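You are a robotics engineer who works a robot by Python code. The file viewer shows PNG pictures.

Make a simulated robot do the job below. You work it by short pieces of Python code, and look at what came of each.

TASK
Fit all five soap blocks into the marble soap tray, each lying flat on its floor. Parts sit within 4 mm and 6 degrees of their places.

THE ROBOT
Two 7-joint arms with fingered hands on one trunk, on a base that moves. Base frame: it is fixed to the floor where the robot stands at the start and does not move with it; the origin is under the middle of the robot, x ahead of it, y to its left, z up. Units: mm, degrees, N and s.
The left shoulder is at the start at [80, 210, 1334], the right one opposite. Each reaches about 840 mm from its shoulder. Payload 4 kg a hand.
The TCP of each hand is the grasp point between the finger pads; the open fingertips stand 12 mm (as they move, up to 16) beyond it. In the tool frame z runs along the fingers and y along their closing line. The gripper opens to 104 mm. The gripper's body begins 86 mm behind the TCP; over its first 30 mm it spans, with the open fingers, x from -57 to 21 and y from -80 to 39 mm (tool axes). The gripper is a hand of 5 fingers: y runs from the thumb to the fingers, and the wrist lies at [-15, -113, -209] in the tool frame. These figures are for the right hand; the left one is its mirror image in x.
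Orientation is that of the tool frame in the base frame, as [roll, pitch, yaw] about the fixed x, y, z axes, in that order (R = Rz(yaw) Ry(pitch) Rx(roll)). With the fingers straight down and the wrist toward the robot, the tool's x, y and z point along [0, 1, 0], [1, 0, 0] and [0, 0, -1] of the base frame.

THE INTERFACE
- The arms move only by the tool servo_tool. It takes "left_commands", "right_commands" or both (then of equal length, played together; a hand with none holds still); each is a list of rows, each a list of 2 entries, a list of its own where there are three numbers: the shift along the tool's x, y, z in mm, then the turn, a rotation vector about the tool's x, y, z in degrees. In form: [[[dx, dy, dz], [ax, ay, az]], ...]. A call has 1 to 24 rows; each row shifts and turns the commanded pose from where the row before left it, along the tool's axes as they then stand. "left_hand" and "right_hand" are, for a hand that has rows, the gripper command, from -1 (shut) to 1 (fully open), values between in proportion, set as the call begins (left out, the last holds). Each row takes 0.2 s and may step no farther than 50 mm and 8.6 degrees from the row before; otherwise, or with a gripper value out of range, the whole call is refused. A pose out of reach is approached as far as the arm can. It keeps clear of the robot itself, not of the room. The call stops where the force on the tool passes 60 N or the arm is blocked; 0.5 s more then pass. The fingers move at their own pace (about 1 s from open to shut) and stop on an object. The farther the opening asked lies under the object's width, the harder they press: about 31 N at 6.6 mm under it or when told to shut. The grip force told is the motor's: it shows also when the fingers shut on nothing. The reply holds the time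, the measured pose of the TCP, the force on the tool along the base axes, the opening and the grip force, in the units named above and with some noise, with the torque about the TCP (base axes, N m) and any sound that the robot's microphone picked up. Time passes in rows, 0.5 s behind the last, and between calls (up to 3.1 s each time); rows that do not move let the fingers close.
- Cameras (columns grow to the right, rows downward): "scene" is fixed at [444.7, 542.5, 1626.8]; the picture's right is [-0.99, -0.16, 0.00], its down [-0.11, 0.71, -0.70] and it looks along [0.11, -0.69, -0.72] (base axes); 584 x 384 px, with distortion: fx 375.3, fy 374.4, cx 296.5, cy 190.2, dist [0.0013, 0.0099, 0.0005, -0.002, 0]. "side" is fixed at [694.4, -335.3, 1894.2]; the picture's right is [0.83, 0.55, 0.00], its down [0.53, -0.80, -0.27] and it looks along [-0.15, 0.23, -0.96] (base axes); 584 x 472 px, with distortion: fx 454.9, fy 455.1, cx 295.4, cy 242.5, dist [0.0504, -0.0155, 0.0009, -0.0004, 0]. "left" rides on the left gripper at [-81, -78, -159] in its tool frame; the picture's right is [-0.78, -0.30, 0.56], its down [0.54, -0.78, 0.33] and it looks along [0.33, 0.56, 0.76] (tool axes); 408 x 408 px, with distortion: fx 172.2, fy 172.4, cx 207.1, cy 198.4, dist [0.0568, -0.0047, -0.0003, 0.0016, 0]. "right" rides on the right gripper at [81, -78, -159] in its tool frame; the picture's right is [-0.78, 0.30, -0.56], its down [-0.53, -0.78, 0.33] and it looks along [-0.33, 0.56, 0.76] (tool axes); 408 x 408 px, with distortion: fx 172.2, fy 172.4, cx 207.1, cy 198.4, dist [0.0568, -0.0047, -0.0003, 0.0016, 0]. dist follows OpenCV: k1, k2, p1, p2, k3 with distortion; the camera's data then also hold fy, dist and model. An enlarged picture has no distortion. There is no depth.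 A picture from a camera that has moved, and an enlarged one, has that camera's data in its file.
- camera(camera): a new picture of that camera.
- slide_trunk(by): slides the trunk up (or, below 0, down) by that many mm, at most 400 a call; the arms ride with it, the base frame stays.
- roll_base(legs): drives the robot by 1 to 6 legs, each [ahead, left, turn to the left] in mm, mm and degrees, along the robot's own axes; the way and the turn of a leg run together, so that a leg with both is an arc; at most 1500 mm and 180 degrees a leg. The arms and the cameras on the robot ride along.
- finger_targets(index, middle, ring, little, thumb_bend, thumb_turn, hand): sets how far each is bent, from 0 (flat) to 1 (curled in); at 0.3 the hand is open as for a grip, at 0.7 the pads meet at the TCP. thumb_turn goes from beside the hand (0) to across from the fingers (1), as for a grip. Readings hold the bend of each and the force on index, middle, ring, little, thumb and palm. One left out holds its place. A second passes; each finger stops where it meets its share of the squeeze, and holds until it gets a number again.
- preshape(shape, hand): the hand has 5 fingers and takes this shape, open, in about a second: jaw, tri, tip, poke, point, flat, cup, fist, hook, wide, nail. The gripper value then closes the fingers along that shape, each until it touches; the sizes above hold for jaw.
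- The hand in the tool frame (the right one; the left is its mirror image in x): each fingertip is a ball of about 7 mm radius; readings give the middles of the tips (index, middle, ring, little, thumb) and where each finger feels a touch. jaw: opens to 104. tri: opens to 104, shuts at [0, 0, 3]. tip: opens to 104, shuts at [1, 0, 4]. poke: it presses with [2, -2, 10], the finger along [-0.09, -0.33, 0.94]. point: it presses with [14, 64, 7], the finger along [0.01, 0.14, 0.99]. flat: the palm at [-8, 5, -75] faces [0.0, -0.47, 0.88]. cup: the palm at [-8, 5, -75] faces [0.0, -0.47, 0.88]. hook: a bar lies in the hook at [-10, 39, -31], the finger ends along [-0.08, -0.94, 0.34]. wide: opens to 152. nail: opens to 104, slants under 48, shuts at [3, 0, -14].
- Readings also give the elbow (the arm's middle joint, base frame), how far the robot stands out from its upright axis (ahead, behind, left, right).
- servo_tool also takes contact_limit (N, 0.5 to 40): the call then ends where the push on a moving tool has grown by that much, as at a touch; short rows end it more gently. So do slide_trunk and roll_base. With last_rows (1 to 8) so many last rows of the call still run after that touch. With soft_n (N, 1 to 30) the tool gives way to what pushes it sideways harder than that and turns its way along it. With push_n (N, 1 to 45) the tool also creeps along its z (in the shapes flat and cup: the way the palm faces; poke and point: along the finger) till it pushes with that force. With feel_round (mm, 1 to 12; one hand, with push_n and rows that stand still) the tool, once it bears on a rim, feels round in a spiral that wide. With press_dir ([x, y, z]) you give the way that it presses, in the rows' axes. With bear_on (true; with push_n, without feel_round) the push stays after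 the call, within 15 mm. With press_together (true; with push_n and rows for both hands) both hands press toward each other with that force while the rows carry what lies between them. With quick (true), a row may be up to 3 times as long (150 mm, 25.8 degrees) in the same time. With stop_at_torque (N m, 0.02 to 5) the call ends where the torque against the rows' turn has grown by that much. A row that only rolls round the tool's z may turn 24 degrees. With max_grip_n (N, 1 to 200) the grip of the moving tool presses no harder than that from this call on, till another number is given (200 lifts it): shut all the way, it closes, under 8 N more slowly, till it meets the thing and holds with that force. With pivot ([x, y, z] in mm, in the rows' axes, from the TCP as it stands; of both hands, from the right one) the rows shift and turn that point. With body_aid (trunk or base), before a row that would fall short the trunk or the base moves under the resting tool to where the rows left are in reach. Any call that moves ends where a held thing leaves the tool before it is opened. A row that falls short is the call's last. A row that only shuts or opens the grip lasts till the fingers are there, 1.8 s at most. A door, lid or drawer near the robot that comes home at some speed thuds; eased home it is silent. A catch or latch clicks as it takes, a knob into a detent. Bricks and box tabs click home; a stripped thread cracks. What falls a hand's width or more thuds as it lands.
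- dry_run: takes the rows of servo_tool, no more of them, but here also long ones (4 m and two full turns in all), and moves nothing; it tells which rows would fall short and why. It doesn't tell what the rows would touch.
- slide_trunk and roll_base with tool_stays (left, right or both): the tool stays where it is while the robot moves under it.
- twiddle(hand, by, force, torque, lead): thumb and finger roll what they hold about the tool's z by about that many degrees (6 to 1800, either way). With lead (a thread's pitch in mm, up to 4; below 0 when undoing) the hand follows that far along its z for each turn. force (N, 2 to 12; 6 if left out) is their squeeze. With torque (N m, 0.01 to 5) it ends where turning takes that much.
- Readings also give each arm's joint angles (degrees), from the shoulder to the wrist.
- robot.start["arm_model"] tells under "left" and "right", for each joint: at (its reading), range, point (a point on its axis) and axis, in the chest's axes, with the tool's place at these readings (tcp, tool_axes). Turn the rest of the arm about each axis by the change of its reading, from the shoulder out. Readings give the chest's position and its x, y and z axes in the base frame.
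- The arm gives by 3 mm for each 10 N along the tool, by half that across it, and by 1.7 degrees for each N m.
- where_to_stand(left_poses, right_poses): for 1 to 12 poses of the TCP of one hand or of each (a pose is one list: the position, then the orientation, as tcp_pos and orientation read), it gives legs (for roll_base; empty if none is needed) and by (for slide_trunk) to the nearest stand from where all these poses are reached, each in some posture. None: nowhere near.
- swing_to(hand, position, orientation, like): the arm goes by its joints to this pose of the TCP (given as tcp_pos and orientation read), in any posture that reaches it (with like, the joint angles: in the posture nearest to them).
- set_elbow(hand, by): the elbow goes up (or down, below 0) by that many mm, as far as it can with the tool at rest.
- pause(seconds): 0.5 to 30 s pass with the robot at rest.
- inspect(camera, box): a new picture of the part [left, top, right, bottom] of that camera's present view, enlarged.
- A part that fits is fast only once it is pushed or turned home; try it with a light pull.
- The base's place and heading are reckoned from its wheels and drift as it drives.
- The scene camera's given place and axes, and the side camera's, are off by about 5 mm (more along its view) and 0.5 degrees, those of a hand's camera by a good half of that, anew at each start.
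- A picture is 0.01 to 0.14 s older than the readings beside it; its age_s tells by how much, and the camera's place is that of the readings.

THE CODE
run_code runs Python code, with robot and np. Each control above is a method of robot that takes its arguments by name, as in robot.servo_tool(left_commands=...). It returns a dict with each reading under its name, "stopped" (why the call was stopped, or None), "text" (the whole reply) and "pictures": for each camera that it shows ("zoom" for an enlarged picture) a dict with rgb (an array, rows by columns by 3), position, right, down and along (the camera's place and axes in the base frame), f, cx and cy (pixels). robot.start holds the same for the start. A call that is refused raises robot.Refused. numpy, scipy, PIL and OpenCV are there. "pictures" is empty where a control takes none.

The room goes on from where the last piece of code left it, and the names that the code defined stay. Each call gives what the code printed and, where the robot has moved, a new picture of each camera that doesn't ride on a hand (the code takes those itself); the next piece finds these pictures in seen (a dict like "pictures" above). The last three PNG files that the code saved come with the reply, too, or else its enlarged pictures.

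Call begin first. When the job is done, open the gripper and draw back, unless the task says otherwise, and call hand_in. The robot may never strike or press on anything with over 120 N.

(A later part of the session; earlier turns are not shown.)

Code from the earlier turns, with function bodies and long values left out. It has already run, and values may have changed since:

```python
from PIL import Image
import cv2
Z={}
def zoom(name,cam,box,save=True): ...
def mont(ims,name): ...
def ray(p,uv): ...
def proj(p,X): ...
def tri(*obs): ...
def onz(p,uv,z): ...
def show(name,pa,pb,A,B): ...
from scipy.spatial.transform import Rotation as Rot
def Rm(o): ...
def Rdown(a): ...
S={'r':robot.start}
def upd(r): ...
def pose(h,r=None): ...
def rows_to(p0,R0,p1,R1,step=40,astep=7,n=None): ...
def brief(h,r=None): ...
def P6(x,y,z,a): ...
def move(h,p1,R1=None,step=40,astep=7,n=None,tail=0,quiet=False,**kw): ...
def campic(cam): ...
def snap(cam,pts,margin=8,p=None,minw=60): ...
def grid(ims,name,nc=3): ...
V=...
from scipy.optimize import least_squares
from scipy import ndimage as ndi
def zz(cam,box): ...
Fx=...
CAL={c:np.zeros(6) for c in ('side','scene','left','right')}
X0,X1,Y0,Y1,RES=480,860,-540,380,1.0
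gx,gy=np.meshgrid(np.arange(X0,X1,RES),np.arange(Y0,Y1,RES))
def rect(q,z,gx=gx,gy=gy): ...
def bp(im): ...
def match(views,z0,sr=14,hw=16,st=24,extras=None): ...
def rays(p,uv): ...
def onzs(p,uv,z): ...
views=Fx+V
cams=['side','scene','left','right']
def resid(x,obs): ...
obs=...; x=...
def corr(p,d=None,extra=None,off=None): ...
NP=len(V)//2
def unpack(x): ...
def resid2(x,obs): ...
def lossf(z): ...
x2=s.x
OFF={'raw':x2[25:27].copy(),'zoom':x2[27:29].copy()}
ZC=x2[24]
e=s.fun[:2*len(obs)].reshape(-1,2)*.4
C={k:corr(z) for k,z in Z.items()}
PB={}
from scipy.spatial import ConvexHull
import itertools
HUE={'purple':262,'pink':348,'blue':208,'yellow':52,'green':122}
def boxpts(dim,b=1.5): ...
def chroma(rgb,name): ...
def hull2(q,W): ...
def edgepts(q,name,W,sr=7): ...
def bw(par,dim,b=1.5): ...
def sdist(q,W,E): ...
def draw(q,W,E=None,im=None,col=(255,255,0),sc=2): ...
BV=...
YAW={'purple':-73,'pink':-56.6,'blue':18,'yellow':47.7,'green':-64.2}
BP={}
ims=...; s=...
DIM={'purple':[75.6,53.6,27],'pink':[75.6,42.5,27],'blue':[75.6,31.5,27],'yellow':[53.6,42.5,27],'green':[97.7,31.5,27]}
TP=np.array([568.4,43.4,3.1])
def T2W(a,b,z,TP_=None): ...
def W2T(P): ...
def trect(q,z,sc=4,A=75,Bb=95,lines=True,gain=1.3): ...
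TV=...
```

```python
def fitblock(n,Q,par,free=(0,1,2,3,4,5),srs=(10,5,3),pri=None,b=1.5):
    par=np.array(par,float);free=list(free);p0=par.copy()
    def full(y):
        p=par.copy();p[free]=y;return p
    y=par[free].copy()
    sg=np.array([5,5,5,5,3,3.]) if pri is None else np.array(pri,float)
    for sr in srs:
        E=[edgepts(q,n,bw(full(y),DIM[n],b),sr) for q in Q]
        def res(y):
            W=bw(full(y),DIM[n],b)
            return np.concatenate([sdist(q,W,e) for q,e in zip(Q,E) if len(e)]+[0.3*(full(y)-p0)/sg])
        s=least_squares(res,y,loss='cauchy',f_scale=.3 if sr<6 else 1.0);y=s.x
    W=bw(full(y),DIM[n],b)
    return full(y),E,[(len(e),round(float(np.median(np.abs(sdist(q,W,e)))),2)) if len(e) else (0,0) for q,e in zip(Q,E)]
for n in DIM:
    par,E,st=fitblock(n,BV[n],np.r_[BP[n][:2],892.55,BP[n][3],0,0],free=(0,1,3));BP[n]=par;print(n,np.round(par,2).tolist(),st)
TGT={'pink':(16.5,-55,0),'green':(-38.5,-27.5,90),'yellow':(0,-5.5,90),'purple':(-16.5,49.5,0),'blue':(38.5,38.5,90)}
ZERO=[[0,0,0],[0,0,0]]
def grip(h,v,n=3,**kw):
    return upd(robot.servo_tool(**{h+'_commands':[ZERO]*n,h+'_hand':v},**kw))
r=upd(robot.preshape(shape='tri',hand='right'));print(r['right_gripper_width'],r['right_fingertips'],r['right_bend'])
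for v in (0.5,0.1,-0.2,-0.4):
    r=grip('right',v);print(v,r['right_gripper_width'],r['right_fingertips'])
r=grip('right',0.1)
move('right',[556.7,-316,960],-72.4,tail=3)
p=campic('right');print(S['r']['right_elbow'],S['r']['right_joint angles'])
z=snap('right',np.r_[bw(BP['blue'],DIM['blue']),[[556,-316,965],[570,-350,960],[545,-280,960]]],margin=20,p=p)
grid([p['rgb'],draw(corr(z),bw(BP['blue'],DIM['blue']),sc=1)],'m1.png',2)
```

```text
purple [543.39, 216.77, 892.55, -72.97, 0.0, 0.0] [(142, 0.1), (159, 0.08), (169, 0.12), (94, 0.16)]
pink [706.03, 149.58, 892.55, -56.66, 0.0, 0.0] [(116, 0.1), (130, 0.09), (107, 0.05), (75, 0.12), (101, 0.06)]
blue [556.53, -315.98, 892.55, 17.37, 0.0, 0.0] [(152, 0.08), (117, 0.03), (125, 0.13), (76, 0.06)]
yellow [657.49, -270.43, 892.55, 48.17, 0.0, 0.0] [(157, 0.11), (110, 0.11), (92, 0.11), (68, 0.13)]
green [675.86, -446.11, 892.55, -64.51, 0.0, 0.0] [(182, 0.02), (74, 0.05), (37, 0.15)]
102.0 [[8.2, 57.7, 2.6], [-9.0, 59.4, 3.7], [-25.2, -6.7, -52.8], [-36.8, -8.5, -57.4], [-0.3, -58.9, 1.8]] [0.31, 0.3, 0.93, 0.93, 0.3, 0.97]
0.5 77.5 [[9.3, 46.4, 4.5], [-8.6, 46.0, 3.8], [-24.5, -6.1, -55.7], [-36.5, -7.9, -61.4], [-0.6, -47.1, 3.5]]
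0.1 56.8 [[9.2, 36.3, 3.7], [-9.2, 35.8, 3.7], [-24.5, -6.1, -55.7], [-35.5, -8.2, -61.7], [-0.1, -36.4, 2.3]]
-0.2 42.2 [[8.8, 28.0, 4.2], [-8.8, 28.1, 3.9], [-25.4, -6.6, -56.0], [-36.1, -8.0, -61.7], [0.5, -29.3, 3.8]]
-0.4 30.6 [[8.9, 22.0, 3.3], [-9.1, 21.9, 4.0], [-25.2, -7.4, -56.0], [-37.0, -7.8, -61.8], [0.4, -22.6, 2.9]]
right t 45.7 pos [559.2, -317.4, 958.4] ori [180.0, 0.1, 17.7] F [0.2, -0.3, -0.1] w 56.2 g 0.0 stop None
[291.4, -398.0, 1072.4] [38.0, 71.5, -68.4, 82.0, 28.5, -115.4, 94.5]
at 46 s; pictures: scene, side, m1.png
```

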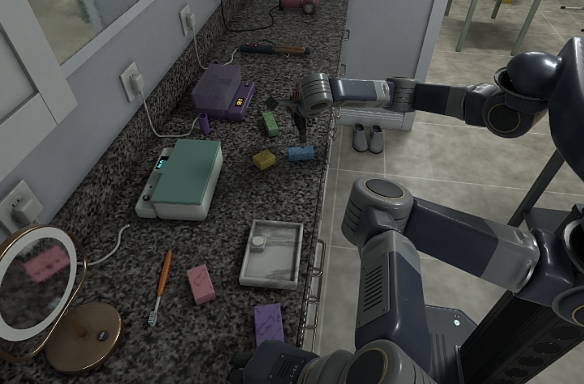

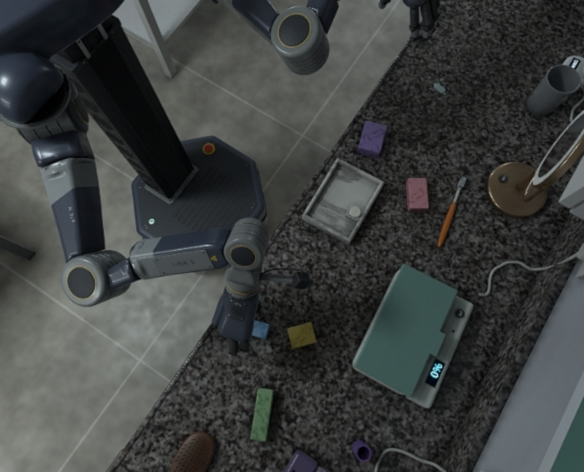

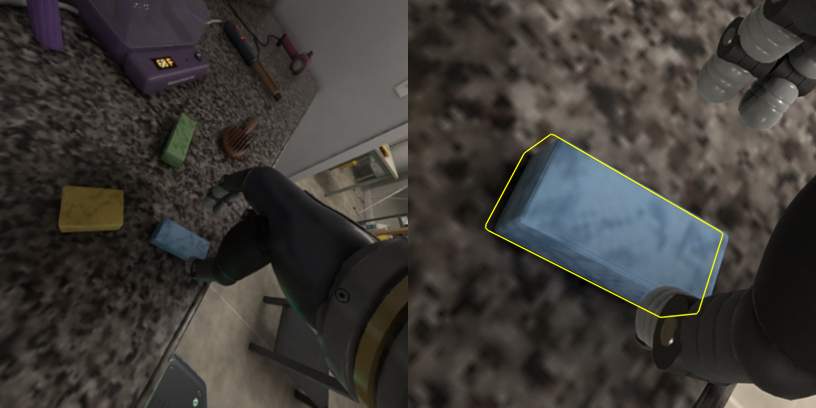

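```python
ZC=float(ZC)
REF=np.zeros(gx.shape+(3,),np.uint8);RM=np.zeros(gx.shape,bool)
for q in [robot.start['pictures']['side']|{'cam':'side'},Fx[2],Fx[1],Fx[0],Z['tray_side'],Z['pp_side'],Z['by_side'],Z['g_side']]:
    im,m=rect(corr(q),ZC);m=ndi.binary_erosion(m,iterations=2);REF[m]=im[m];RM|=m
RB=bp(REF)
sm=cv2.GaussianBlur(REF.astype(np.float32),(0,0),2)
BAD=((sm.max(2)-sm.min(2))>22)|(sm.max(2)>105)|(gx<500)|~RM
tt=W2T(np.stack([gx,gy],-1));BAD|=(np.abs(tt[...,0])<70)&(np.abs(tt[...,1])<95)
def register(p,sr=8,hw=12,st=14,maxd=330,verbose=True):
    ex=np.zeros(6)
    for it in range(2):
        q=corr(p,extra=ex);im,m=rect(q,ZC);B=bp(im);O=[]
        for cy in range(hw+sr,gx.shape[0]-hw-sr,st):
            for cx in range(hw+sr,gx.shape[1]-hw-sr,st):
                if np.hypot(X0+cx-q['position'][0],Y0+cy-q['position'][1])>maxd: continue
                sl=(slice(cy-hw,cy+hw+1),slice(cx-hw,cx+hw+1))
                if BAD[sl].any() or not m[sl].all(): continue
                mm=cv2.matchTemplate(B[cy-hw-sr:cy+hw+sr+1,cx-hw-sr:cx+hw+sr+1],RB[sl],cv2.TM_CCOEFF_NORMED)
                y,x=np.unravel_index(mm.argmax(),mm.shape)
                if mm[y,x]<0.78 or min(x,y)==0 or max(x,y)==2*sr: continue
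                dx=0.5*(mm[y,x-1]-mm[y,x+1])/(mm[y,x-1]-2*mm[y,x]+mm[y,x+1]);dy=0.5*(mm[y-1,x]-mm[y+1,x])/(mm[y-1,x]-2*mm[y,x]+mm[y+1,x])
                O.append([X0+cx,Y0+cy,*proj(q,[X0+cx+x+dx-sr,Y0+cy+y+dy-sr,ZC])[0]])
        O=np.array(O)
        if len(O)<6: print('register: few',len(O));return np.zeros(6)
        f=lambda e:np.r_[(onzs(corr(p,extra=e),O[:,2:],ZC)[:,:2]-O[:,:2]).ravel(),0.2*e/np.array([2,2,2,.4,.4,.4])]
        s=least_squares(f,ex,loss='soft_l1',f_scale=.3);ex=s.x;sr=4
    if verbose: print('reg n',len(O),'med',np.round(np.median(np.abs(s.fun[:-6])),2),'ex',np.round(ex,2).tolist())
    return ex
def truepose(h,p,ex,r=None):
    P,R=pose(h,r);q0=corr(p,extra=np.zeros(6));q1=corr(p,extra=ex)
    A0=np.c_[q0['right'],q0['down'],q0['along']];A1=np.c_[q1['right'],q1['down'],q1['along']]
    D=A1@A0.T
    return q1['position']+D@(P-q0['position']),D@R
ex=register(p);Pt_,Rt_=truepose('right',p,ex);print(Pt_,Rot.from_matrix(Rt_).as_euler('xyz',degrees=True))
for i in range(4):
    r=upd(robot.pause(seconds=0.5));brief('right');p=campic('right');print(p['position'],np.round(p['along'],4).tolist())
    ex=register(p);Pt_,Rt_=truepose('right',p,ex);print(Pt_,Rot.from_matrix(Rt_).as_euler('xyz',degrees=True))
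z=snap('right',np.r_[bw(BP['blue'],DIM['blue']),[[556,-316,965],[570,-350,960],[545,-280,960]]],margin=20,p=p)
q=corr(z,extra=ex);im=draw(q,bw(BP['blue'],DIM['blue']))
P,R=Pt_,Rt_
for t in np.array(S['r']['right_fingertips'])[[0,1,4]]:
    w=P+R@t;uv=proj(q,w)[0];cv2.circle(im,tuple(np.round(uv*2+.5).astype(int)),int(2*7*q['f']/((w-q['position'])@q['along'])),(255,0,0),1)
Image.fromarray(im).save('m1.png')
```

```text
reg n 284 med 0.05 ex [-2.07, -1.51, -1.67, -0.02, -0.04, 0.06]
[ 562.  -316.   958.9] [-180.     0.    17.7]
right t 46.2 pos [559.3, -317.3, 958.3] ori [180.0, 0.1, 17.8] F [0.4, 0.2, 0.2] w 56.2 g 0.1 stop None
[ 610.8 -218.4 1117.6] [-0.1503, -0.6322, -0.7601]
reg n 282 med 0.05 ex [-2.13, -1.46, -1.64, -0.02, -0.04, 0.05]
[ 562.1 -315.9  958.7] [-180.     0.    17.8]
right t 46.8 pos [559.3, -317.2, 958.3] ori [180.0, 0.1, 17.8] F [0.2, -0.1, -0.1] w 56.2 g 0.1 stop None
[ 610.8 -218.3 1117.5] [-0.1502, -0.6323, -0.76]
reg n 284 med 0.05 ex [-2.06, -1.49, -1.66, -0.02, -0.04, 0.05]
[ 562.1 -315.8  958.8] [-180.     0.    17.8]
right t 47.3 pos [559.3, -317.2, 958.3] ori [180.0, 0.1, 17.8] F [0.6, -0.3, 0.0] w 56.2 g 0.1 stop None
[ 610.8 -218.3 1117.6] [-0.1502, -0.6323, -0.76]
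reg n 282 med 0.05 ex [-2.11, -1.48, -1.6, -0.02, -0.04, 0.05]
[ 562.1 -315.8  958.7] [-180.     0.    17.8]
right t 47.8 pos [559.3, -317.2, 958.3] ori [180.0, 0.1, 17.8] F [-0.5, -0.5, 0.2] w 56.2 g 0.0 stop None
[ 610.8 -218.3 1117.6] [-0.1502, -0.6324, -0.76]
reg n 284 med 0.05 ex [-2.11, -1.5, -1.63, -0.02, -0.04, 0.05]
[ 562.1 -315.8  958.8] [-180.     0.1   17.8]
at 48 s; pictures: scene, side, m1.png
```

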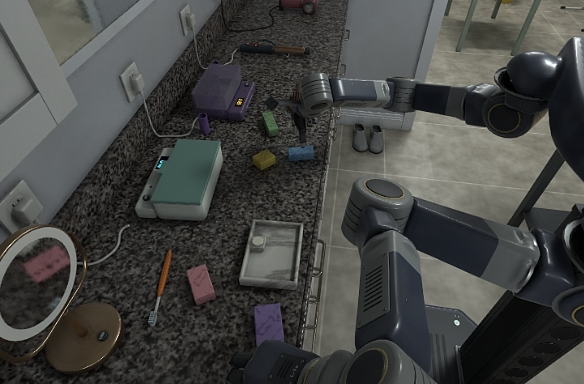

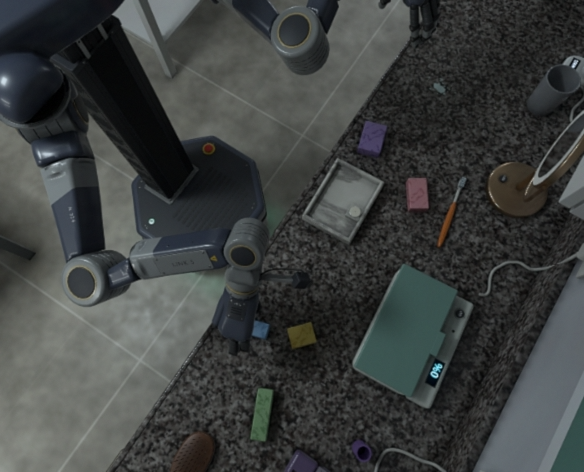

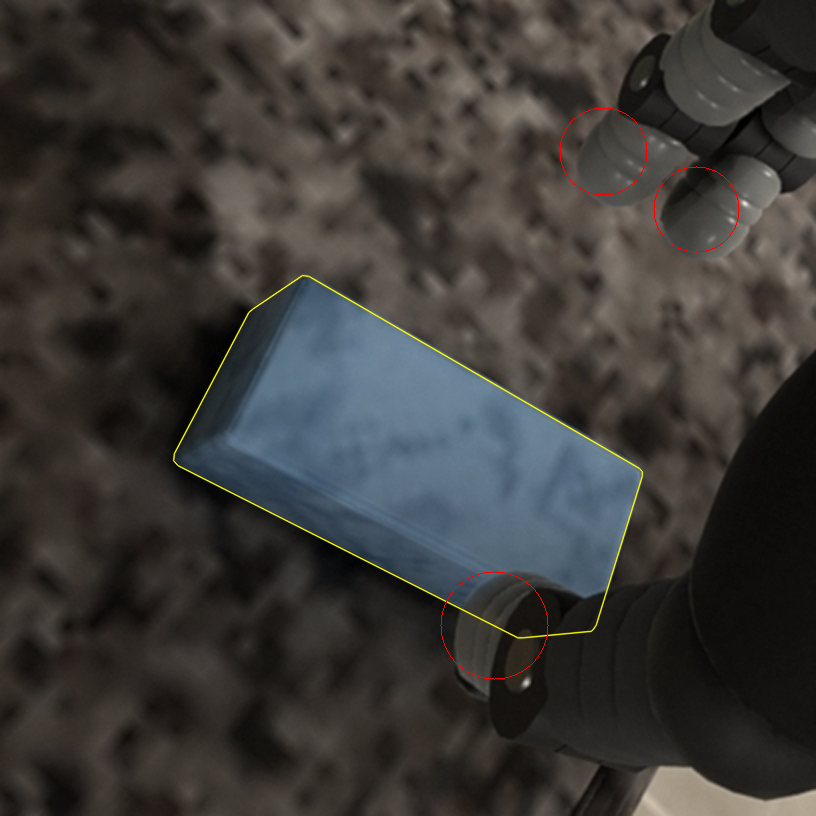

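```python
HV=[]
def addHV(p,ex,r=None):
    q=corr(p,extra=ex);HV.append((p,q,r or S['r']))
addHV(p,ex)
for v in V[::2]:
    e=register(v);addHV(v,e,v['r'])
def hres(x,det=False):
    out=[]
    for p_,q,r in HV:
        d=x[:6] if p_['cam']=='left' else x[6:12]
        n=corr(p_,d,extra=np.zeros(6));A=np.c_[n['right'],n['down'],n['along']];Bm=np.c_[q['right'],q['down'],q['along']]
        Wr=Rot.from_rotvec(x[15:18],degrees=True).as_matrix();c=np.array([570,0,900.])
        pos=c+Wr@(n['position']-c)*(1+x[18]/100)+x[12:15]
        out.append(np.r_[pos-q['position'],Rot.from_matrix(Wr@A@Bm.T).as_rotvec(degrees=True)])
    out=np.array(out)
    if det: return out
    return np.r_[(out/np.array([.5,.5,.5,.05,.05,.05])).ravel(),x[:12]/np.array([3,3,3,.3,.3,.3]*2),x[18]/0.5]
xh=least_squares(hres,np.r_[CAL['left'],CAL['right'],np.zeros(7)]).x
print(np.round(xh,2).tolist())
for (p_,q,r),o in zip(HV,hres(xh,True)): print(p_['cam'],r[p_['cam']+'_tcp_pos'],r[p_['cam']+'_orientation'][2],np.round(o,2).tolist(),r['robot x, y, heading'],r['chest position'])
```

```text
reg n 225 med 0.06 ex [0.74, 0.54, 0.08, 0.05, -0.0, -0.05]
reg n 366 med 0.06 ex [-0.56, 0.1, -0.01, -0.04, -0.02, 0.03]
reg n 272 med 0.06 ex [-0.18, -0.56, 0.46, 0.01, 0.05, 0.05]
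reg n 246 med 0.06 ex [0.36, -0.93, 0.1, -0.03, -0.03, 0.06]
reg n 227 med 0.07 ex [0.2, 0.03, -0.82, -0.08, -0.06, -0.06]
reg n 276 med 0.06 ex [-0.13, -0.1, 0.6, -0.0, 0.05, 0.03]
reg n 328 med 0.06 ex [0.4, 1.2, -0.66, 0.03, 0.08, 0.0]
reg n 196 med 0.06 ex [0.24, -0.28, 0.33, -0.08, -0.0, -0.04]
reg n 238 med 0.06 ex [-0.32, -1.18, -0.18, -0.06, -0.11, -0.02]
reg n 371 med 0.06 ex [-0.17, -0.4, -0.19, -0.02, 0.01, 0.01]
[0.08, 1.43, -2.58, 0.09, 0.24, 0.26, -1.73, -0.12, 0.84, -0.09, 0.16, 0.57, 0.96, -0.15, 0.34, 0.02, -0.04, 0.12, -0.03]
right [559.3, -317.2, 958.3] 17.8 [-0.86, -0.53, -0.39, 0.02, 0.03, 0.02] [-3.1, 0.0, -0.1] [3.5, -1.3, 1173.8]
left [568.6, 170.3, 989.5] 90.0 [0.83, -0.18, 0.63, 0.05, 0.04, 0.0] [-3.1, 0.0, -0.1] [2.7, -1.7, 1174.8]
left [641.1, 140.1, 981.5] 45.1 [-0.17, -0.38, -0.26, -0.02, 0.0, 0.01] [-3.1, 0.0, -0.1] [3.8, -0.6, 1173.2]
left [680.4, 82.7, 979.3] 6.0 [0.33, 0.9, 0.14, 0.02, -0.04, 0.07] [-3.1, 0.0, -0.1] [4.3, -0.5, 1173.2]
left [587.9, 190.4, 999.9] 115.2 [-0.65, -0.09, -0.02, -0.05, -0.07, 0.03] [-3.1, 0.0, -0.1] [3.4, -1.5, 1173.1]
left [561.7, 298.7, 1028.1] 70.2 [0.54, -0.23, -0.51, -0.01, -0.01, -0.1] [-3.1, 0.0, -0.1] [2.3, -1.7, 1175.7]
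right [603.8, -40.3, 1000.7] 90.1 [-0.22, 0.52, 0.68, 0.03, 0.05, 0.03] [-3.1, 0.0, -0.1] [4.1, 0.8, 1174.7]
right [638.9, -32.1, 1001.3] 134.7 [0.21, 1.22, -0.17, -0.03, 0.07, -0.01] [-3.1, 0.0, -0.1] [5.7, -0.4, 1173.4]
right [650.9, 28.7, 997.7] 175.8 [-0.14, -1.19, 0.22, 0.05, -0.01, -0.01] [-3.1, 0.0, -0.1] [5.9, -0.0, 1173.3]
right [569.5, -59.4, 999.7] 70.3 [-0.55, -0.03, -0.18, -0.07, -0.07, -0.03] [-3.1, 0.0, -0.1] [3.8, 0.4, 1174.2]
right [596.8, -377.9, 1030.2] 99.7 [0.69, -0.0, -0.13, 0.0, -0.0, 0.01] [-3.1, 0.0, -0.1] [3.4, -1.6, 1174.3]
at 48 s; pictures: none, as the robot has not moved
```

```python
def nudge(h,d=(0,0,0),rot=(0,0,0),pivot=None,step=15,astep=4,n=None,tail=2,quiet=False,**kw):
    # relative move in base axes; rot = rotation vector in base axes about pivot (base point)
    p0,R0=pose(h);D=Rot.from_rotvec(np.array(rot,float),degrees=True).as_matrix()
    c=p0 if pivot is None else np.array(pivot,float)
    p1=c+D@(p0-c)+np.array(d,float)
    return move(h,p1,D@R0,step=step,astep=astep,n=n,tail=tail,quiet=quiet,**kw)
move('right',[555.0,-317,925],-72.6,tail=2)
r=nudge('right',[0,0,-28],step=8,tail=2,contact_limit=4)
if not r['stopped']:
    r=nudge('right',[0,0,-12],step=1,tail=0,contact_limit=2.5)
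print(r['text'])
r=upd(robot.pause(seconds=1));brief('right');print(r['right_finger forces'],r['right_fingertips'])
p=campic('right');ex=register(p);print(truepose('right',p,ex)[0])
z=snap('right',np.r_[bw(BP['blue'],DIM['blue']),[[570,-350,890],[545,-280,890]]],margin=20,p=p)
Image.fromarray(draw(corr(z,extra=ex),bw(BP['blue'],DIM['blue']))).save('m1.png')
```

```text
right t 49.2 pos [554.7, -319.9, 927.4] ori [180.0, 0.1, 17.8] F [0.5, -0.7, -0.3] w 56.2 g 0.1 stop None
right t 51.0 pos [554.5, -317.1, 899.2] ori [180.0, 0.1, 17.8] F [-0.4, -0.2, 0.1] w 56.2 g 0.0 stop None
right t 53.4 pos [554.2, -317.9, 892.2] ori [180.0, 0.1, 17.8] F [-0.4, 0.6, 0.5] w 56.6 g 0.0 stop stopped in row 9 (right hand): the force on the tool changed by as much as was asked; the commanded pose now lies on the row's line, as far along as the tool got
time_s: 53.4
left_tcp_pos: [478.2, 380.4, 1080.2]
left_orientation: [-179.8, -0.2, 69.7]
left_force: [1.0, 0.1, 0.2]
left_moment: [0.01, 0.0, 0.01]
left_gripper_width: 103.9
left_grip_force: 0.1
left_shape: jaw
left_bend: [0.3, 0.3, 0.3, 0.3, 0.3, 0.97]
left_finger forces: [0.0, 0.1, 0.0, 0.1, 0.0, 0.1]
left_fingertips: [[-6.3, 57.6, 3.2], [10.8, 59.3, 4.2], [28.0, 59.9, -0.5], [42.6, 57.5, -19.0], [-0.8, -58.2, 1.1]]
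left_joint angles: [-7.9, 94.6, 70.0, 92.1, -55.9, -115.2, -90.6]
left_elbow: [374.6, 153.1, 1194.3]
right_tcp_pos: [554.2, -317.9, 892.2]
right_orientation: [180.0, 0.1, 17.8]
right_force: [-0.4, 0.6, 0.5]
right_moment: [0.03, -0.02, 0.02]
right_gripper_width: 56.6
right_grip_force: 0.0
right_shape: tri
right_bend: [0.48, 0.48, 0.95, 0.96, 0.48, 1.0]
right_finger forces: [0.1, 0.1, 0.0, 0.1, 0.0, 0.1]
right_fingertips: [[9.2, 35.5, 4.3], [-8.5, 35.7, 4.2], [-25.2, -7.4, -56.0], [-37.0, -7.8, -61.8], [0.8, -36.7, 2.8]]
right_joint angles: [39.8, 63.9, -73.5, 81.3, 23.6, -108.8, 97.2]
right_elbow: [273.4, -396.7, 1039.7]
right joints allow a turn about the tool's z of: [90.0, -210.0]
trunk travel left (down, up): [-550.0, 290.0]
robot x, y, heading: [-3.1, 0.0, -0.1]
stands out: [591.0, 270.0, 483.0, 473.0]
chest position: [3.4, 0.1, 1174.9]
chest axes: [[1.0, 0.0, -0.003], [0.0, 1.0, 0.0002], [0.003, -0.0002, 1.0]]
stopped in row 9 (right hand): the force on the tool changed by as much as was asked; the commanded pose now lies on the row's line, as far along as the tool got
right t 54.4 pos [554.3, -317.6, 892.2] ori [179.9, 0.2, 17.3] F [0.3, -0.8, 0.0] w 56.9 g 0.0 stop None
[0.1, 0.0, 0.0, 0.1, 0.0, 0.0] [[9.2, 35.5, 4.3], [-9.1, 36.1, 4.4], [-25.2, -7.4, -56.0], [-37.0, -7.8, -61.8], [0.8, -36.7, 2.8]]
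reg n 235 med 0.06 ex [-2.64, -1.57, -1.25, -0.1, 0.09, -0.01]
[ 557.  -316.3  892.3]
at 54 s; pictures: scene, side, m1.png
```

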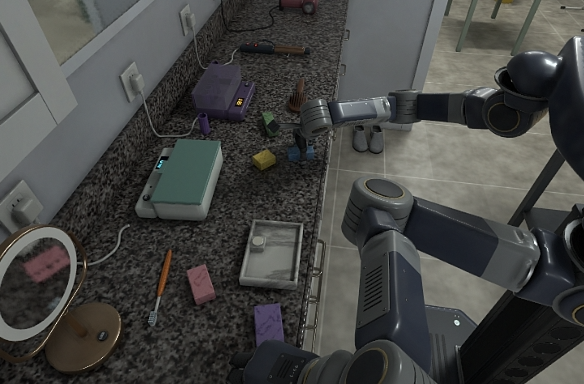

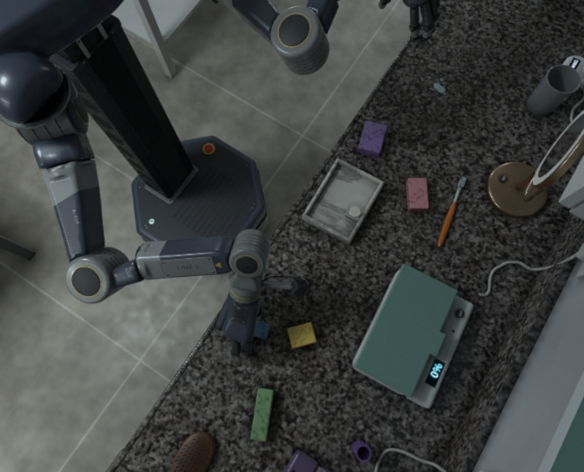

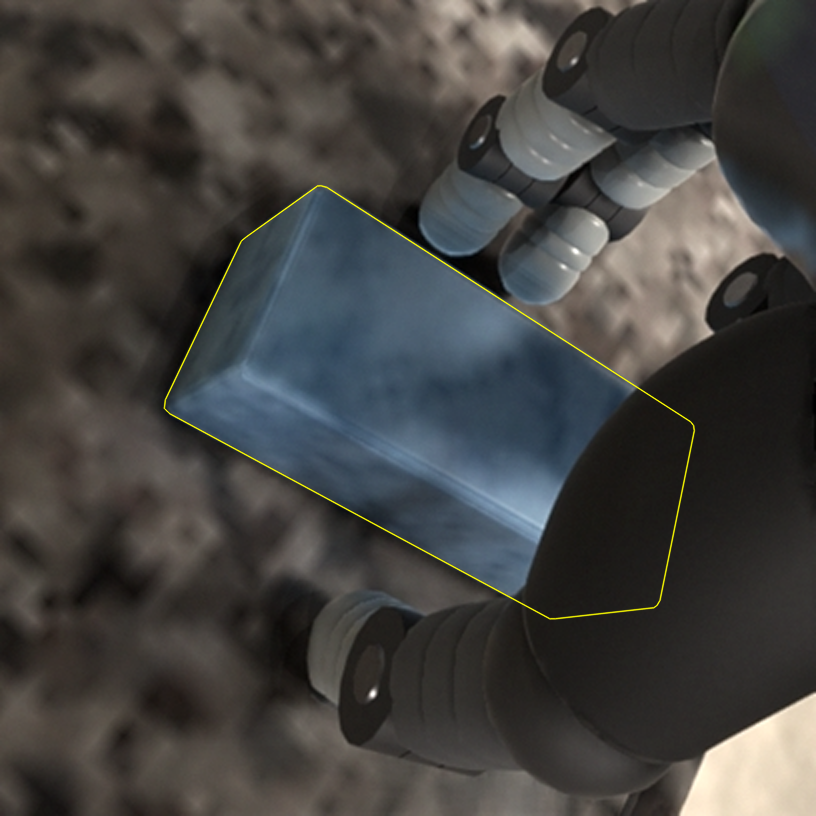

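```python
nudge('right',[0.5,0.5,12.3],step=8)
r=grip('right',-1,n=1,max_grip_n=14);brief('right');print(r['right_finger forces'],r['right_fingertips'])
r=upd(robot.pause(seconds=0.5));brief('right');print(r['right_finger forces'],r['right_fingertips'])
nudge('right',[0,0,25],step=8);r=S['r'];print(r['right_finger forces'],r['right_fingertips'])
def look(h,n,guess,fixed=('side','scene'),srs=(16,10,5,3),name='m1.png',free=(0,1,2,3,4,5),pri=None):
    p=campic(h);ex=register(p);W=bw(guess,DIM[n])
    Q=[corr(snap(h,W,margin=14,p=p),extra=ex)]
    for c in fixed:
        Q.append(corr(snap(c,W,margin=14,p=robot.start['pictures'][c],minw=98 if c=='scene' else 90)))
    par,E,st=fitblock(n,Q,guess,srs=srs,free=free,pri=pri)
    W=bw(par,DIM[n]);grid([draw(q,W,e,sc=1) for q,e in zip(Q,E)],name,3)
    print(n,'fit',np.round(par,2).tolist(),st)
    S['Q']=Q;S['p']=p;S['ex']=ex
    return par
g=BP['blue']+[0,0,25,0,0,0]
par=look('right','blue',g)
```

```text
right t 55.4 pos [554.8, -317.8, 904.4] ori [179.9, 0.2, 17.3] F [0.1, 0.5, 0.7] w 56.9 g 0.0 stop None
right t 57.5 pos [554.8, -318.2, 904.7] ori [179.9, 0.2, 17.3] F [0.1, -0.9, 0.0] w 24.5 g 14.1 stop None
[7.0, 6.8, 0.0, 0.0, 13.3, 0.1] [[8.0, 18.1, 4.1], [-7.9, 18.5, 3.9], [-25.1, -8.2, -61.0], [-36.4, -7.7, -67.2], [0.4, -23.6, 2.8]]
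right t 58.0 pos [554.9, -318.0, 904.6] ori [179.9, 0.2, 17.3] F [0.2, -0.7, 0.0] w 25.1 g 13.9 stop None
[7.1, 6.7, 0.0, 0.0, 13.8, 0.0] [[9.4, 18.4, 4.4], [-8.6, 19.3, 4.6], [-24.5, -7.2, -64.7], [-36.0, -7.1, -69.2], [0.4, -23.6, 2.8]]
right t 59.4 pos [554.7, -316.3, 928.3] ori [179.9, 0.2, 17.3] F [-0.4, 0.2, -0.5] w 24.9 g 13.5 stop None
[7.0, 6.6, 0.0, 0.0, 13.6, 0.1] [[9.4, 18.4, 4.4], [-8.4, 17.5, 3.4], [-24.9, -4.0, -65.2], [-36.9, -5.8, -70.0], [0.4, -23.6, 2.8]]
reg n 260 med 0.05 ex [-0.67, -0.94, -1.58, 0.05, 0.05, 0.04]
blue fit [556.57, -314.77, 916.84, 17.32, -0.15, 0.42] [(69, 0.09), (61, 0.12), (81, 0.04)]
at 59 s; pictures: scene, side, m1.png
```

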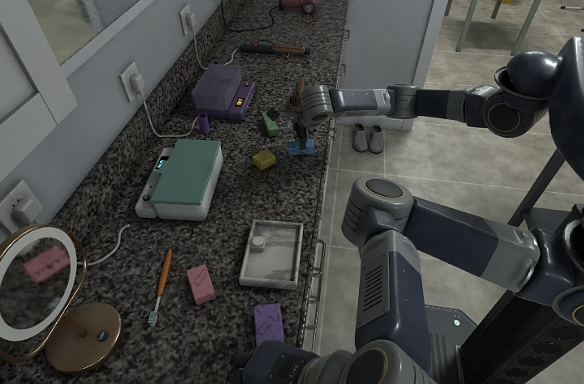

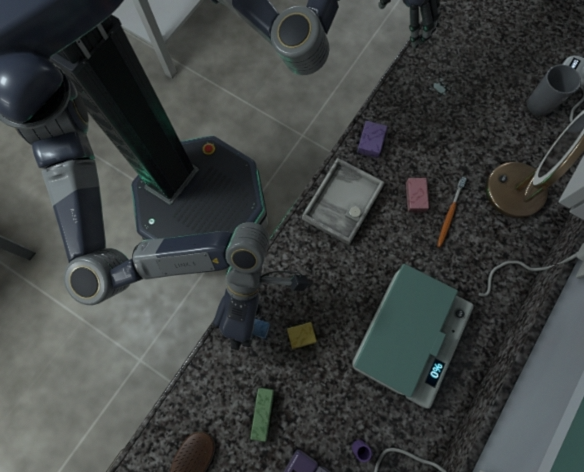

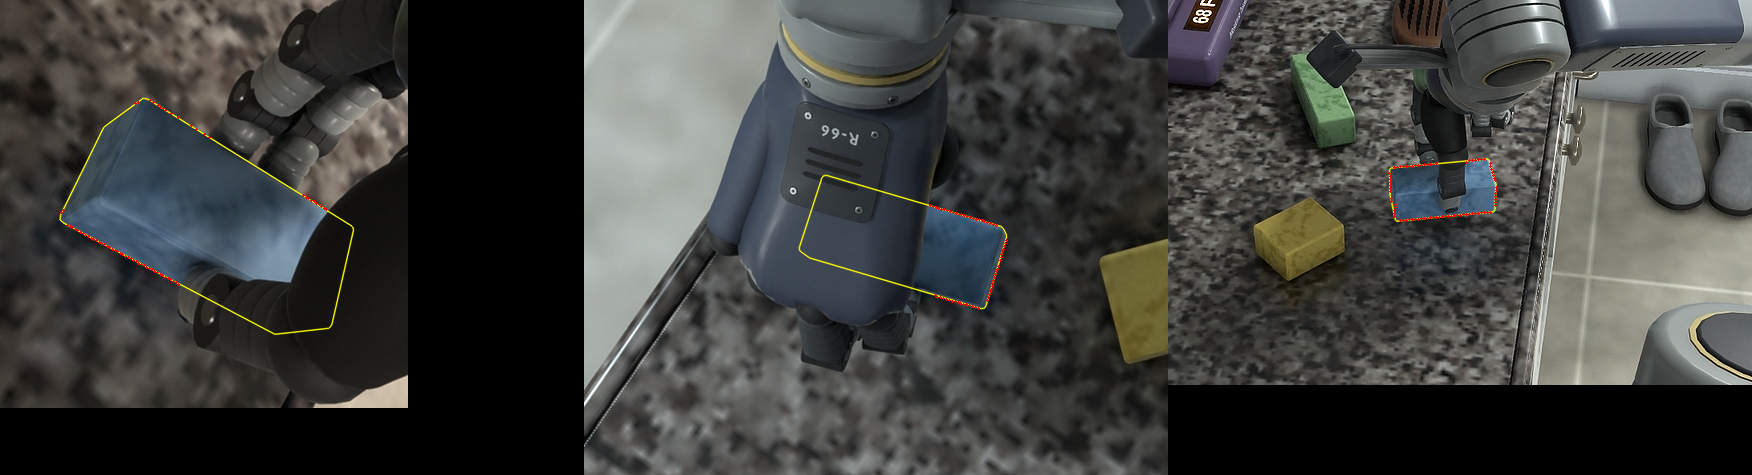

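```python
def parT(par): return np.array(par[:3],float),Rm([par[4],par[5],par[3]])
def Tpar(c,R):
    e=Rot.from_matrix(R).as_euler('xyz',degrees=True);return np.r_[c,e[2],e[0],e[1]]
G={}
def sethold(h,par):
    P,R=pose(h);c,B=parT(par);G[h]=(R.T@(c-P),R.T@B)
def predict(h):
    P,R=pose(h);t,B=G[h];return Tpar(P+R@t,R@B)
def tcpfor(h,par):
    c,B=parT(par);t,Bg=G[h];R=B@Bg.T;return c-R@t,R
def goal(n,z,da=0,db=0,flip=0):
    a,b,y=TGT[n];return np.r_[T2W(a+da,b+db,z),TP[2]+y+flip,0,0]
def rel(n,par):
    ab=W2T(par[:3]);y=(par[3]-TP[2]-TGT[n][2]+90)%180-90
    print(n,'da,db',np.round(ab-TGT[n][:2],2).tolist(),'dyaw',round(y,2),'bottom z',round(par[2]-13.5,2),'tilt',np.round(par[4:],2).tolist())
sethold('right',par);print(G)
nudge('right',[0,0,50],step=20,tail=0)
P,R=tcpfor('right',goal('blue',965));move('right',P,R,step=25,astep=5,tail=1)
P,R=tcpfor('right',goal('blue',935));move('right',P,R,step=10,tail=3)
par=look('right','blue',predict('right'));rel('blue',par)
```

```text
{'right': (array([ 2.3, -0.9, 11.5]), array([[ 1., -0.,  0.],
       [-0., -1., -0.],
       [ 0.,  0., -1.]]))}
right t 60.6 pos [555.1, -317.7, 978.1] ori [179.9, 0.2, 17.3] F [-0.6, -0.2, -0.8] w 24.9 g 13.9 stop None
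right t 65.1 pos [604.0, 82.1, 976.4] ori [-179.9, -0.3, 93.0] F [0.4, 0.0, -1.4] w 24.9 g 14.2 stop None
right t 66.6 pos [606.6, 83.1, 946.0] ori [179.9, -0.3, 93.2] F [0.3, 0.2, -1.0] w 24.9 g 14.0 stop None
reg n 250 med 0.06 ex [-1.17, -1.32, 0.07, -0.17, -0.04, -0.01]
blue fit [604.31, 83.35, 934.7, 93.2, -0.36, -0.41] [(126, 0.07), (45, 0.08), (99, 0.13)]
blue da,db [-0.49, -0.55] dyaw 0.1 bottom z 921.2 tilt [-0.36, -0.41]
at 67 s; pictures: scene, side, m1.png
```

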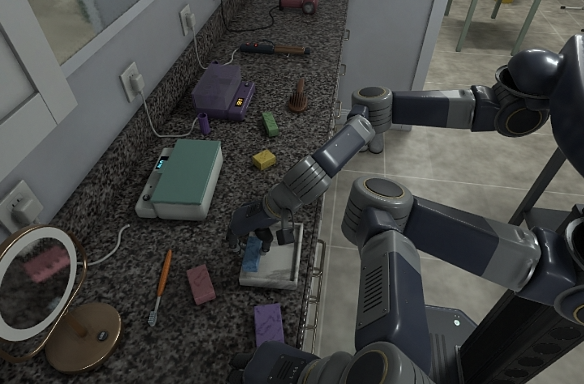

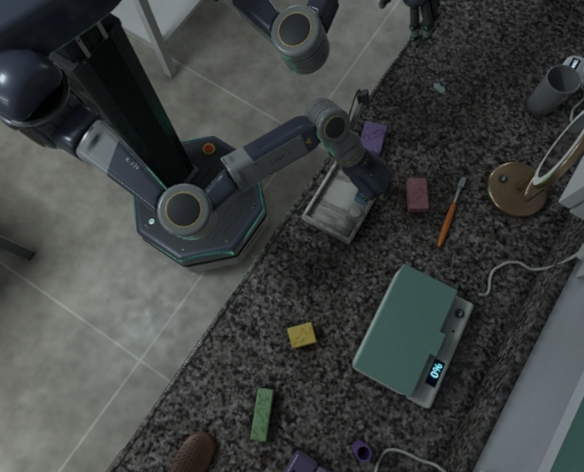

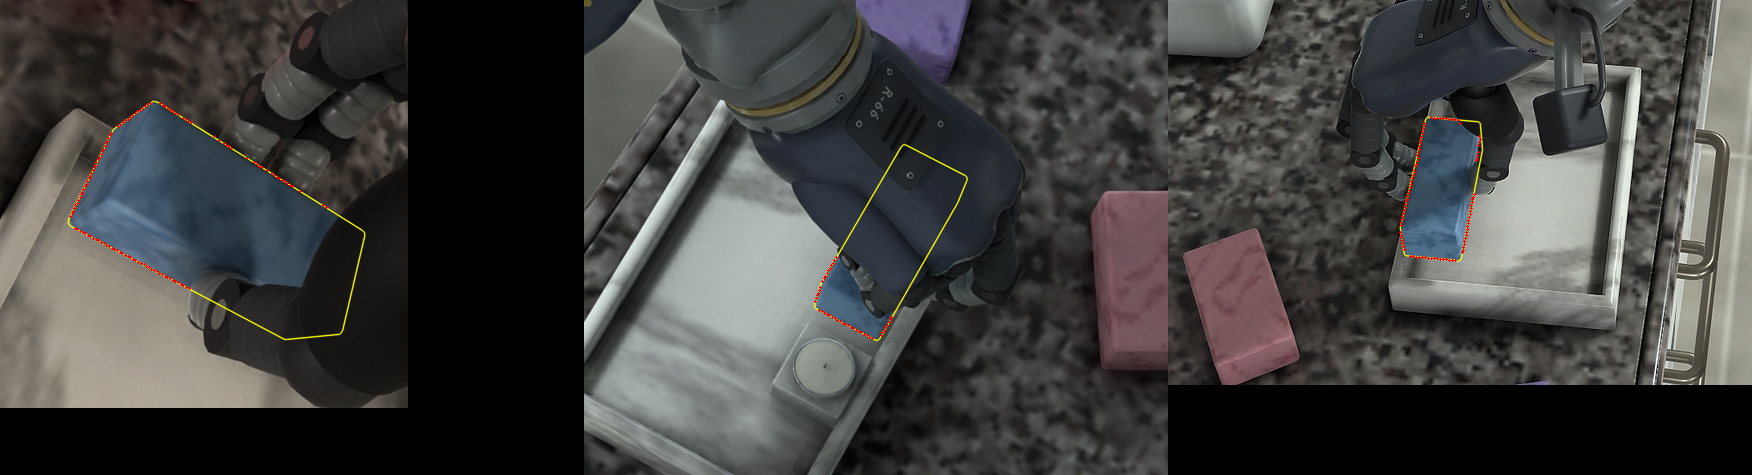

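```python
def prof(q,z,axis,c,span,rng=5):
    t=np.arange(c-rng,c+rng,.05);s=np.arange(span[0],span[1],.5);T,Ss=np.meshgrid(t,s)
    W=T2W(T,Ss,z) if axis=='a' else T2W(Ss,T,z)
    im,m=rect(q,z,W[...,0],W[...,1])
    if not m.all(): return None
    v=im.astype(float).mean((0,2));g=np.abs(ndi.gaussian_filter1d(v,4,order=1));k=g[10:-10].argmax()+10
    return round(t[k],2)
for i,q in enumerate(TV):
    cp=W2T(q['position'])
    print(q['cam'],np.round(cp),'outer a+',prof(q,902.5,'a',63,(-70,-40),3),prof(q,902.5,'a',63,(40,70),3),'a-',prof(q,902.5,'a',-63,(-70,-40),3),prof(q,902.5,'a',-63,(40,70),3),
      'b+',prof(q,902.5,'b',85,(-50,-20),3),prof(q,902.5,'b',85,(20,50),3),'b-',prof(q,902.5,'b',-85,(-50,-20),3),prof(q,902.5,'b',-85,(20,50),3),
      'inner',prof(q,902.5,'b',77,(-30,30),2),prof(q,902.5,'b',-77,(-30,30),2),'post',prof(q,904.5,'b',0,(24,32),2),prof(q,904.5,'b',-33,(24,32),2),prof(q,904.5,'a',22,(-30,-3),2))
```

```text
side [ 103. -388.] outer a+ 64.15 64.0 a- -62.95 -63.05 b+ 84.9 84.9 b- -83.9 -85.6 inner 76.7 -77.05 post -0.3 -33.2 22.05
scene [-97. 496.] outer a+ 63.05 62.9 a- -63.9 -64.05 b+ 84.55 84.2 b- -84.7 -84.65 inner 77.15 -76.65 post 0.4 -32.5 22.85
left [-77.  50.] outer a+ 63.15 63.0 a- None -64.15 b+ 85.1 85.15 b- None -84.85 inner 76.65 None post -0.15 -32.75 23.1
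left [-35.  97.] outer a+ 63.15 62.95 a- -62.95 -63.05 b+ 86.1 86.15 b- -84.75 -84.75 inner 77.05 -77.1 post 0.05 -32.5 22.9
left [ 29. 109.] outer a+ 63.2 63.0 a- -62.9 None b+ None 87.25 b- -84.8 -84.75 inner 77.05 -76.8 post 0.05 -32.65 21.95
left [-16.  41.] outer a+ None 62.95 a- None -63.05 b+ 85.05 85.15 b- None None inner 76.65 None post -0.25 None None
right [-42.   1.] outer a+ 63.2 63.0 a- -63.0 None b+ None 85.05 b- -85.0 -84.95 inner None -76.05 post 0.15 -32.9 22.95
right [-47. -69.] outer a+ 63.2 63.05 a- -62.9 None b+ 85.0 85.0 b- -84.9 -84.85 inner 76.9 -76.5 post -0.15 -32.95 23.0
right [-10. -86.] outer a+ 63.2 63.1 a- -62.75 -62.9 b+ 84.7 84.9 b- -85.15 -85.1 inner 76.6 -76.9 post -0.4 -33.1 20.6
right [-46.   2.] outer a+ 63.0 62.75 a- -63.05 None b+ None None b- -85.05 -85.0 inner None -75.95 post 0.15 -32.95 22.75
at 67 s; pictures: none, as the robot has not moved
```

```python
TP=np.array([568.45,43.45,3.2])
def steer(h,n,par,gl,rot=True,**kw):
    c,B=parT(par);gl=np.array(gl,float);gl[3]=par[3]+((gl[3]-par[3]+90)%180-90);c1,B1=parT(gl)
    rv=Rot.from_matrix(B1@B.T).as_rotvec(degrees=True) if rot else np.zeros(3)
    kw.setdefault('step',4)
    return nudge(h,c1-c,rv,pivot=c,**kw)
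sethold('right',par)
steer('right','blue',par,goal('blue',921.5,da=-0.7),contact_limit=3)
par=look('right','blue',predict('right'),srs=(10,5,3));rel('blue',par)
```

```text
right t 68.1 pos [608.1, 83.2, 933.9] ori [-180.0, 0.2, 93.3] F [0.2, 0.0, -0.8] w 24.9 g 13.8 stop None
reg n 243 med 0.06 ex [-1.03, -1.75, -0.26, 0.01, -0.03, -0.02]
blue fit [604.9, 84.19, 922.01, 93.18, -0.36, -0.05] [(138, 0.07), (45, 0.07), (98, 0.13)]
blue da,db [0.16, 0.14] dyaw -0.02 bottom z 908.51 tilt [-0.36, -0.05]
at 68 s; pictures: scene, side, m1.png
```

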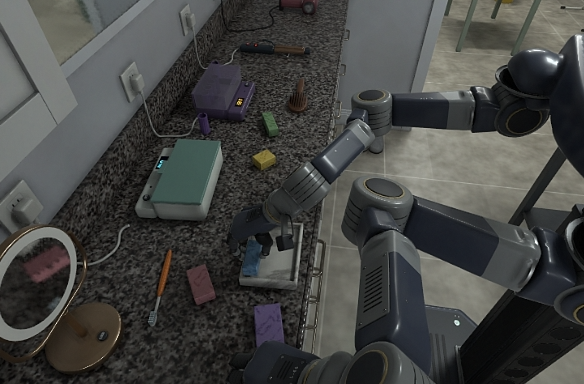

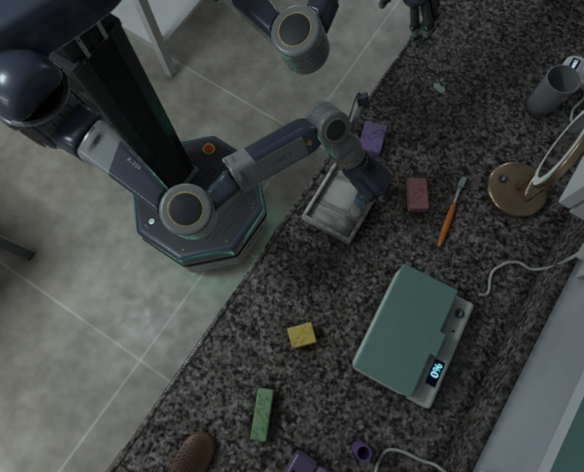

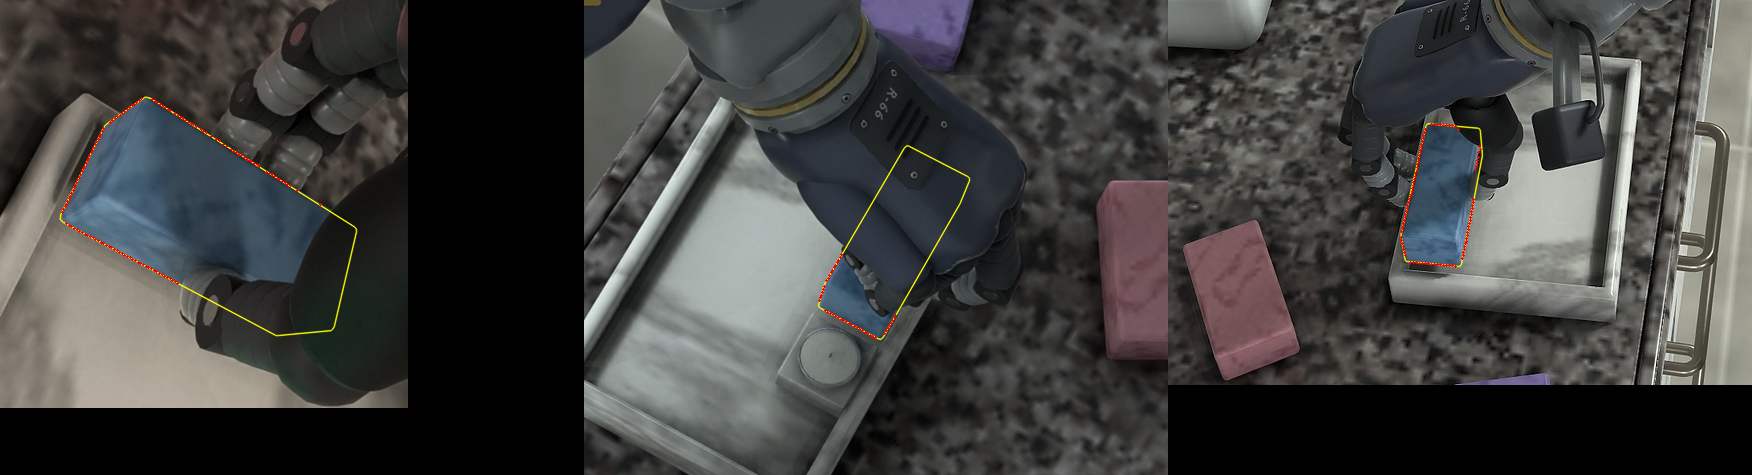

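```python
sethold('right',par)
nudge('right',[0,0,-10],step=2,contact_limit=3)
par=look('right','blue',predict('right'),srs=(6,3));rel('blue',par)
```

```text
right t 69.7 pos [607.3, 82.2, 924.1] ori [-180.0, 0.2, 93.3] F [-1.4, 0.3, -0.7] w 24.9 g 14.1 stop None
reg n 233 med 0.06 ex [-0.14, -2.17, -0.7, -0.03, 0.03, 0.05]
blue fit [605.21, 82.31, 912.12, 93.99, -1.06, -2.1] [(133, 0.06), (34, 0.38), (93, 0.38)]
blue da,db [0.38, -1.75] dyaw 0.79 bottom z 898.62 tilt [-1.06, -2.1]
at 70 s; pictures: scene, side, m1.png
```

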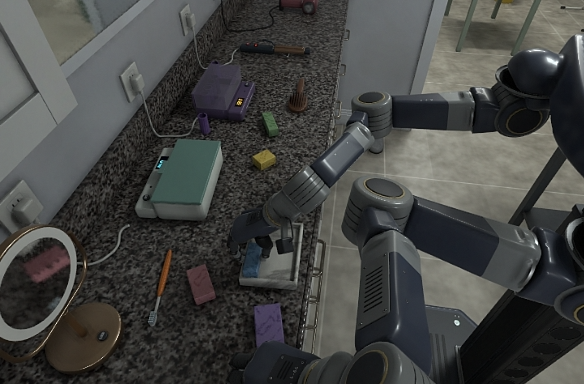

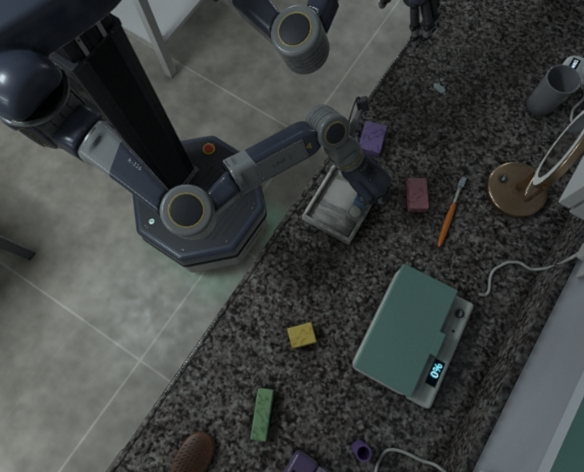

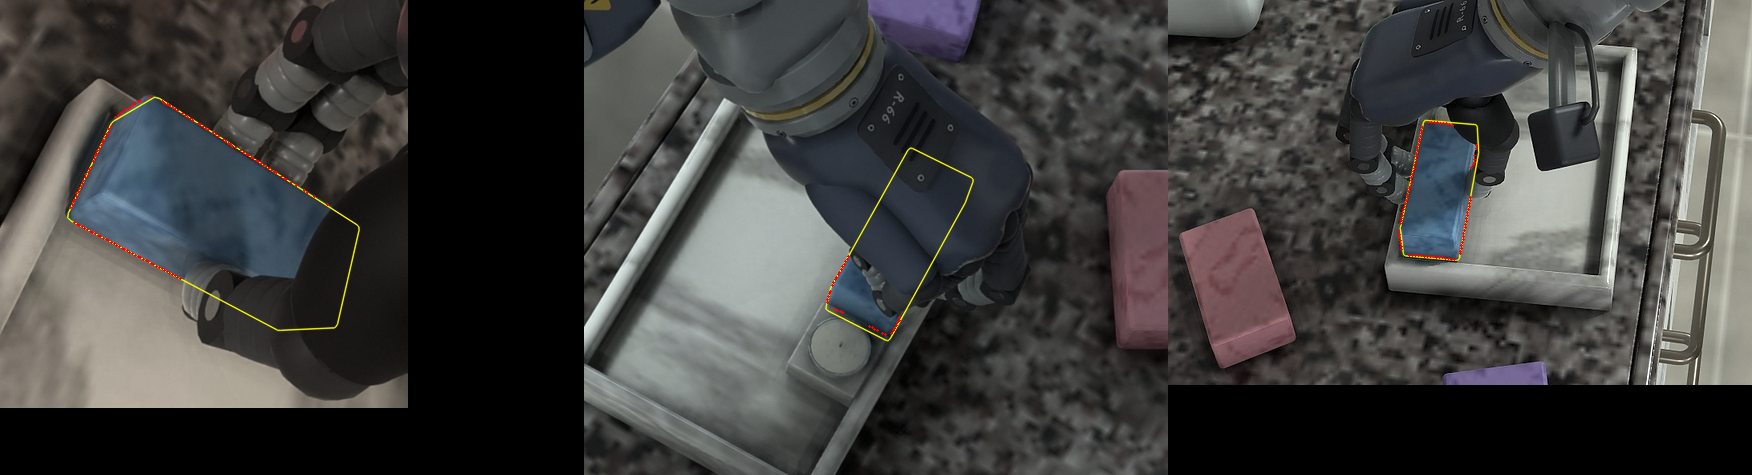

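```python
OCC=[([55,-85,870],[63,85,904.5]),([-63,-85,870],[-55,85,904.5]),([-63,77,870],[63,85,904.5]),([-63,-85,870],[63,-77,904.5]),([22,-33,870],[55,0,905.5]),([25,-30,870],[52,-3,911])]
PLACED={}
def occluded(q,X,name):
    o=np.r_[W2T(X),X[2]];c=np.r_[W2T(q['position']),q['position'][2]];d=c-o;d/=np.linalg.norm(d);d[np.abs(d)<1e-9]=1e-9
    bx=list(OCC)
    for k in PLACED:
        if k==name: continue
        a,b,y=TGT[k];h=np.array(DIM[k][:2])[::-1 if y else 1]/2+.5;bx.append(([a-h[0],b-h[1],870],[a+h[0],b+h[1],912]))
    for lo,hi in bx:
        t0=(np.array(lo)-.3-o)/d;t1=(np.array(hi)+.3-o)/d
        if np.maximum(t0,t1).min()>max(0,np.minimum(t0,t1).max()): return True
    return False
def edgepts(q,name,W,sr=7):
    ch=chroma(q['rgb'],name);uv=proj(q,W);hv=ConvexHull(uv).vertices;out=[]
    H,Wd=ch.shape;ts=np.arange(-sr-3,sr+3.01,.25)
    for i,j in zip(hv,np.roll(hv,-1)):
        a,b=uv[i],uv[j];Ln=np.linalg.norm(b-a)
        if Ln<12: continue
        t=(b-a)/Ln;n=np.array([t[1],-t[0]])
        for s_ in np.arange(3,Ln-3,3):
            c=a+t*s_;pts=c+ts[:,None]*n
            if pts.min()<1 or pts[:,0].max()>Wd-2 or pts[:,1].max()>H-2: continue
            if occluded(q,W[i]+(W[j]-W[i])*s_/Ln,name): continue
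            v=ndi.map_coordinates(ch,[pts[:,1],pts[:,0]],order=1)
            g=ndi.gaussian_filter1d(v,3,order=1);k=12+np.argmin(g[12:-12])
            hi=v[k-10:k-5].mean();lo=v[k+6:k+11].mean()
            if hi<10 or hi-lo<8 or lo>0.5*hi: continue
            th=(hi+lo)/2;jj=np.where((v[k-6:k+6]>=th)&(v[k-5:k+7]<th))[0]
            if not len(jj): continue
            jj=jj[0]+k-6;out.append(c+n*(ts[jj]+.25*(v[jj]-th)/(v[jj]-v[jj+1])))
    return np.array(out).reshape(-1,2)
par,E,st=fitblock('blue',S['Q'],predict('right'),srs=(6,3),pri=[2,2,2,1,1,1]);rel('blue',par);print(st)
r=nudge('right',[-0.3,0,-14],step=1.5,contact_limit=3)
print(r['right_finger forces'],r['right_moment'])
par=look('right','blue',predict('right'),srs=(6,3),pri=[2,2,2,1,1,1]);rel('blue',par)
```

```text
blue da,db [0.53, -1.74] dyaw 0.45 bottom z 898.27 tilt [-0.72, -1.06]
[(134, 0.06), (16, 0.07), (78, 0.24)]
right t 71.7 pos [606.4, 81.7, 919.1] ori [-180.0, 0.2, 93.3] F [0.3, -0.3, -1.4] w 25.0 g 14.2 stop stopped in row 7 (right hand): the force on the tool changed by as much as was asked; the commanded pose now lies on the row's line, as far along as the tool got
[7.8, 5.9, 0.0, 0.0, 13.9, 0.0] [0.01, 0.02, -0.03]
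reg n 224 med 0.06 ex [-1.14, -1.7, 0.04, -0.05, -0.04, 0.11]
blue fit [605.23, 83.69, 906.62, 93.59, -0.82, -0.73] [(94, 0.04), (14, 0.08), (78, 0.12)]
blue da,db [0.47, -0.38] dyaw 0.39 bottom z 893.12 tilt [-0.82, -0.73]
at 72 s; pictures: scene, side, m1.png
```

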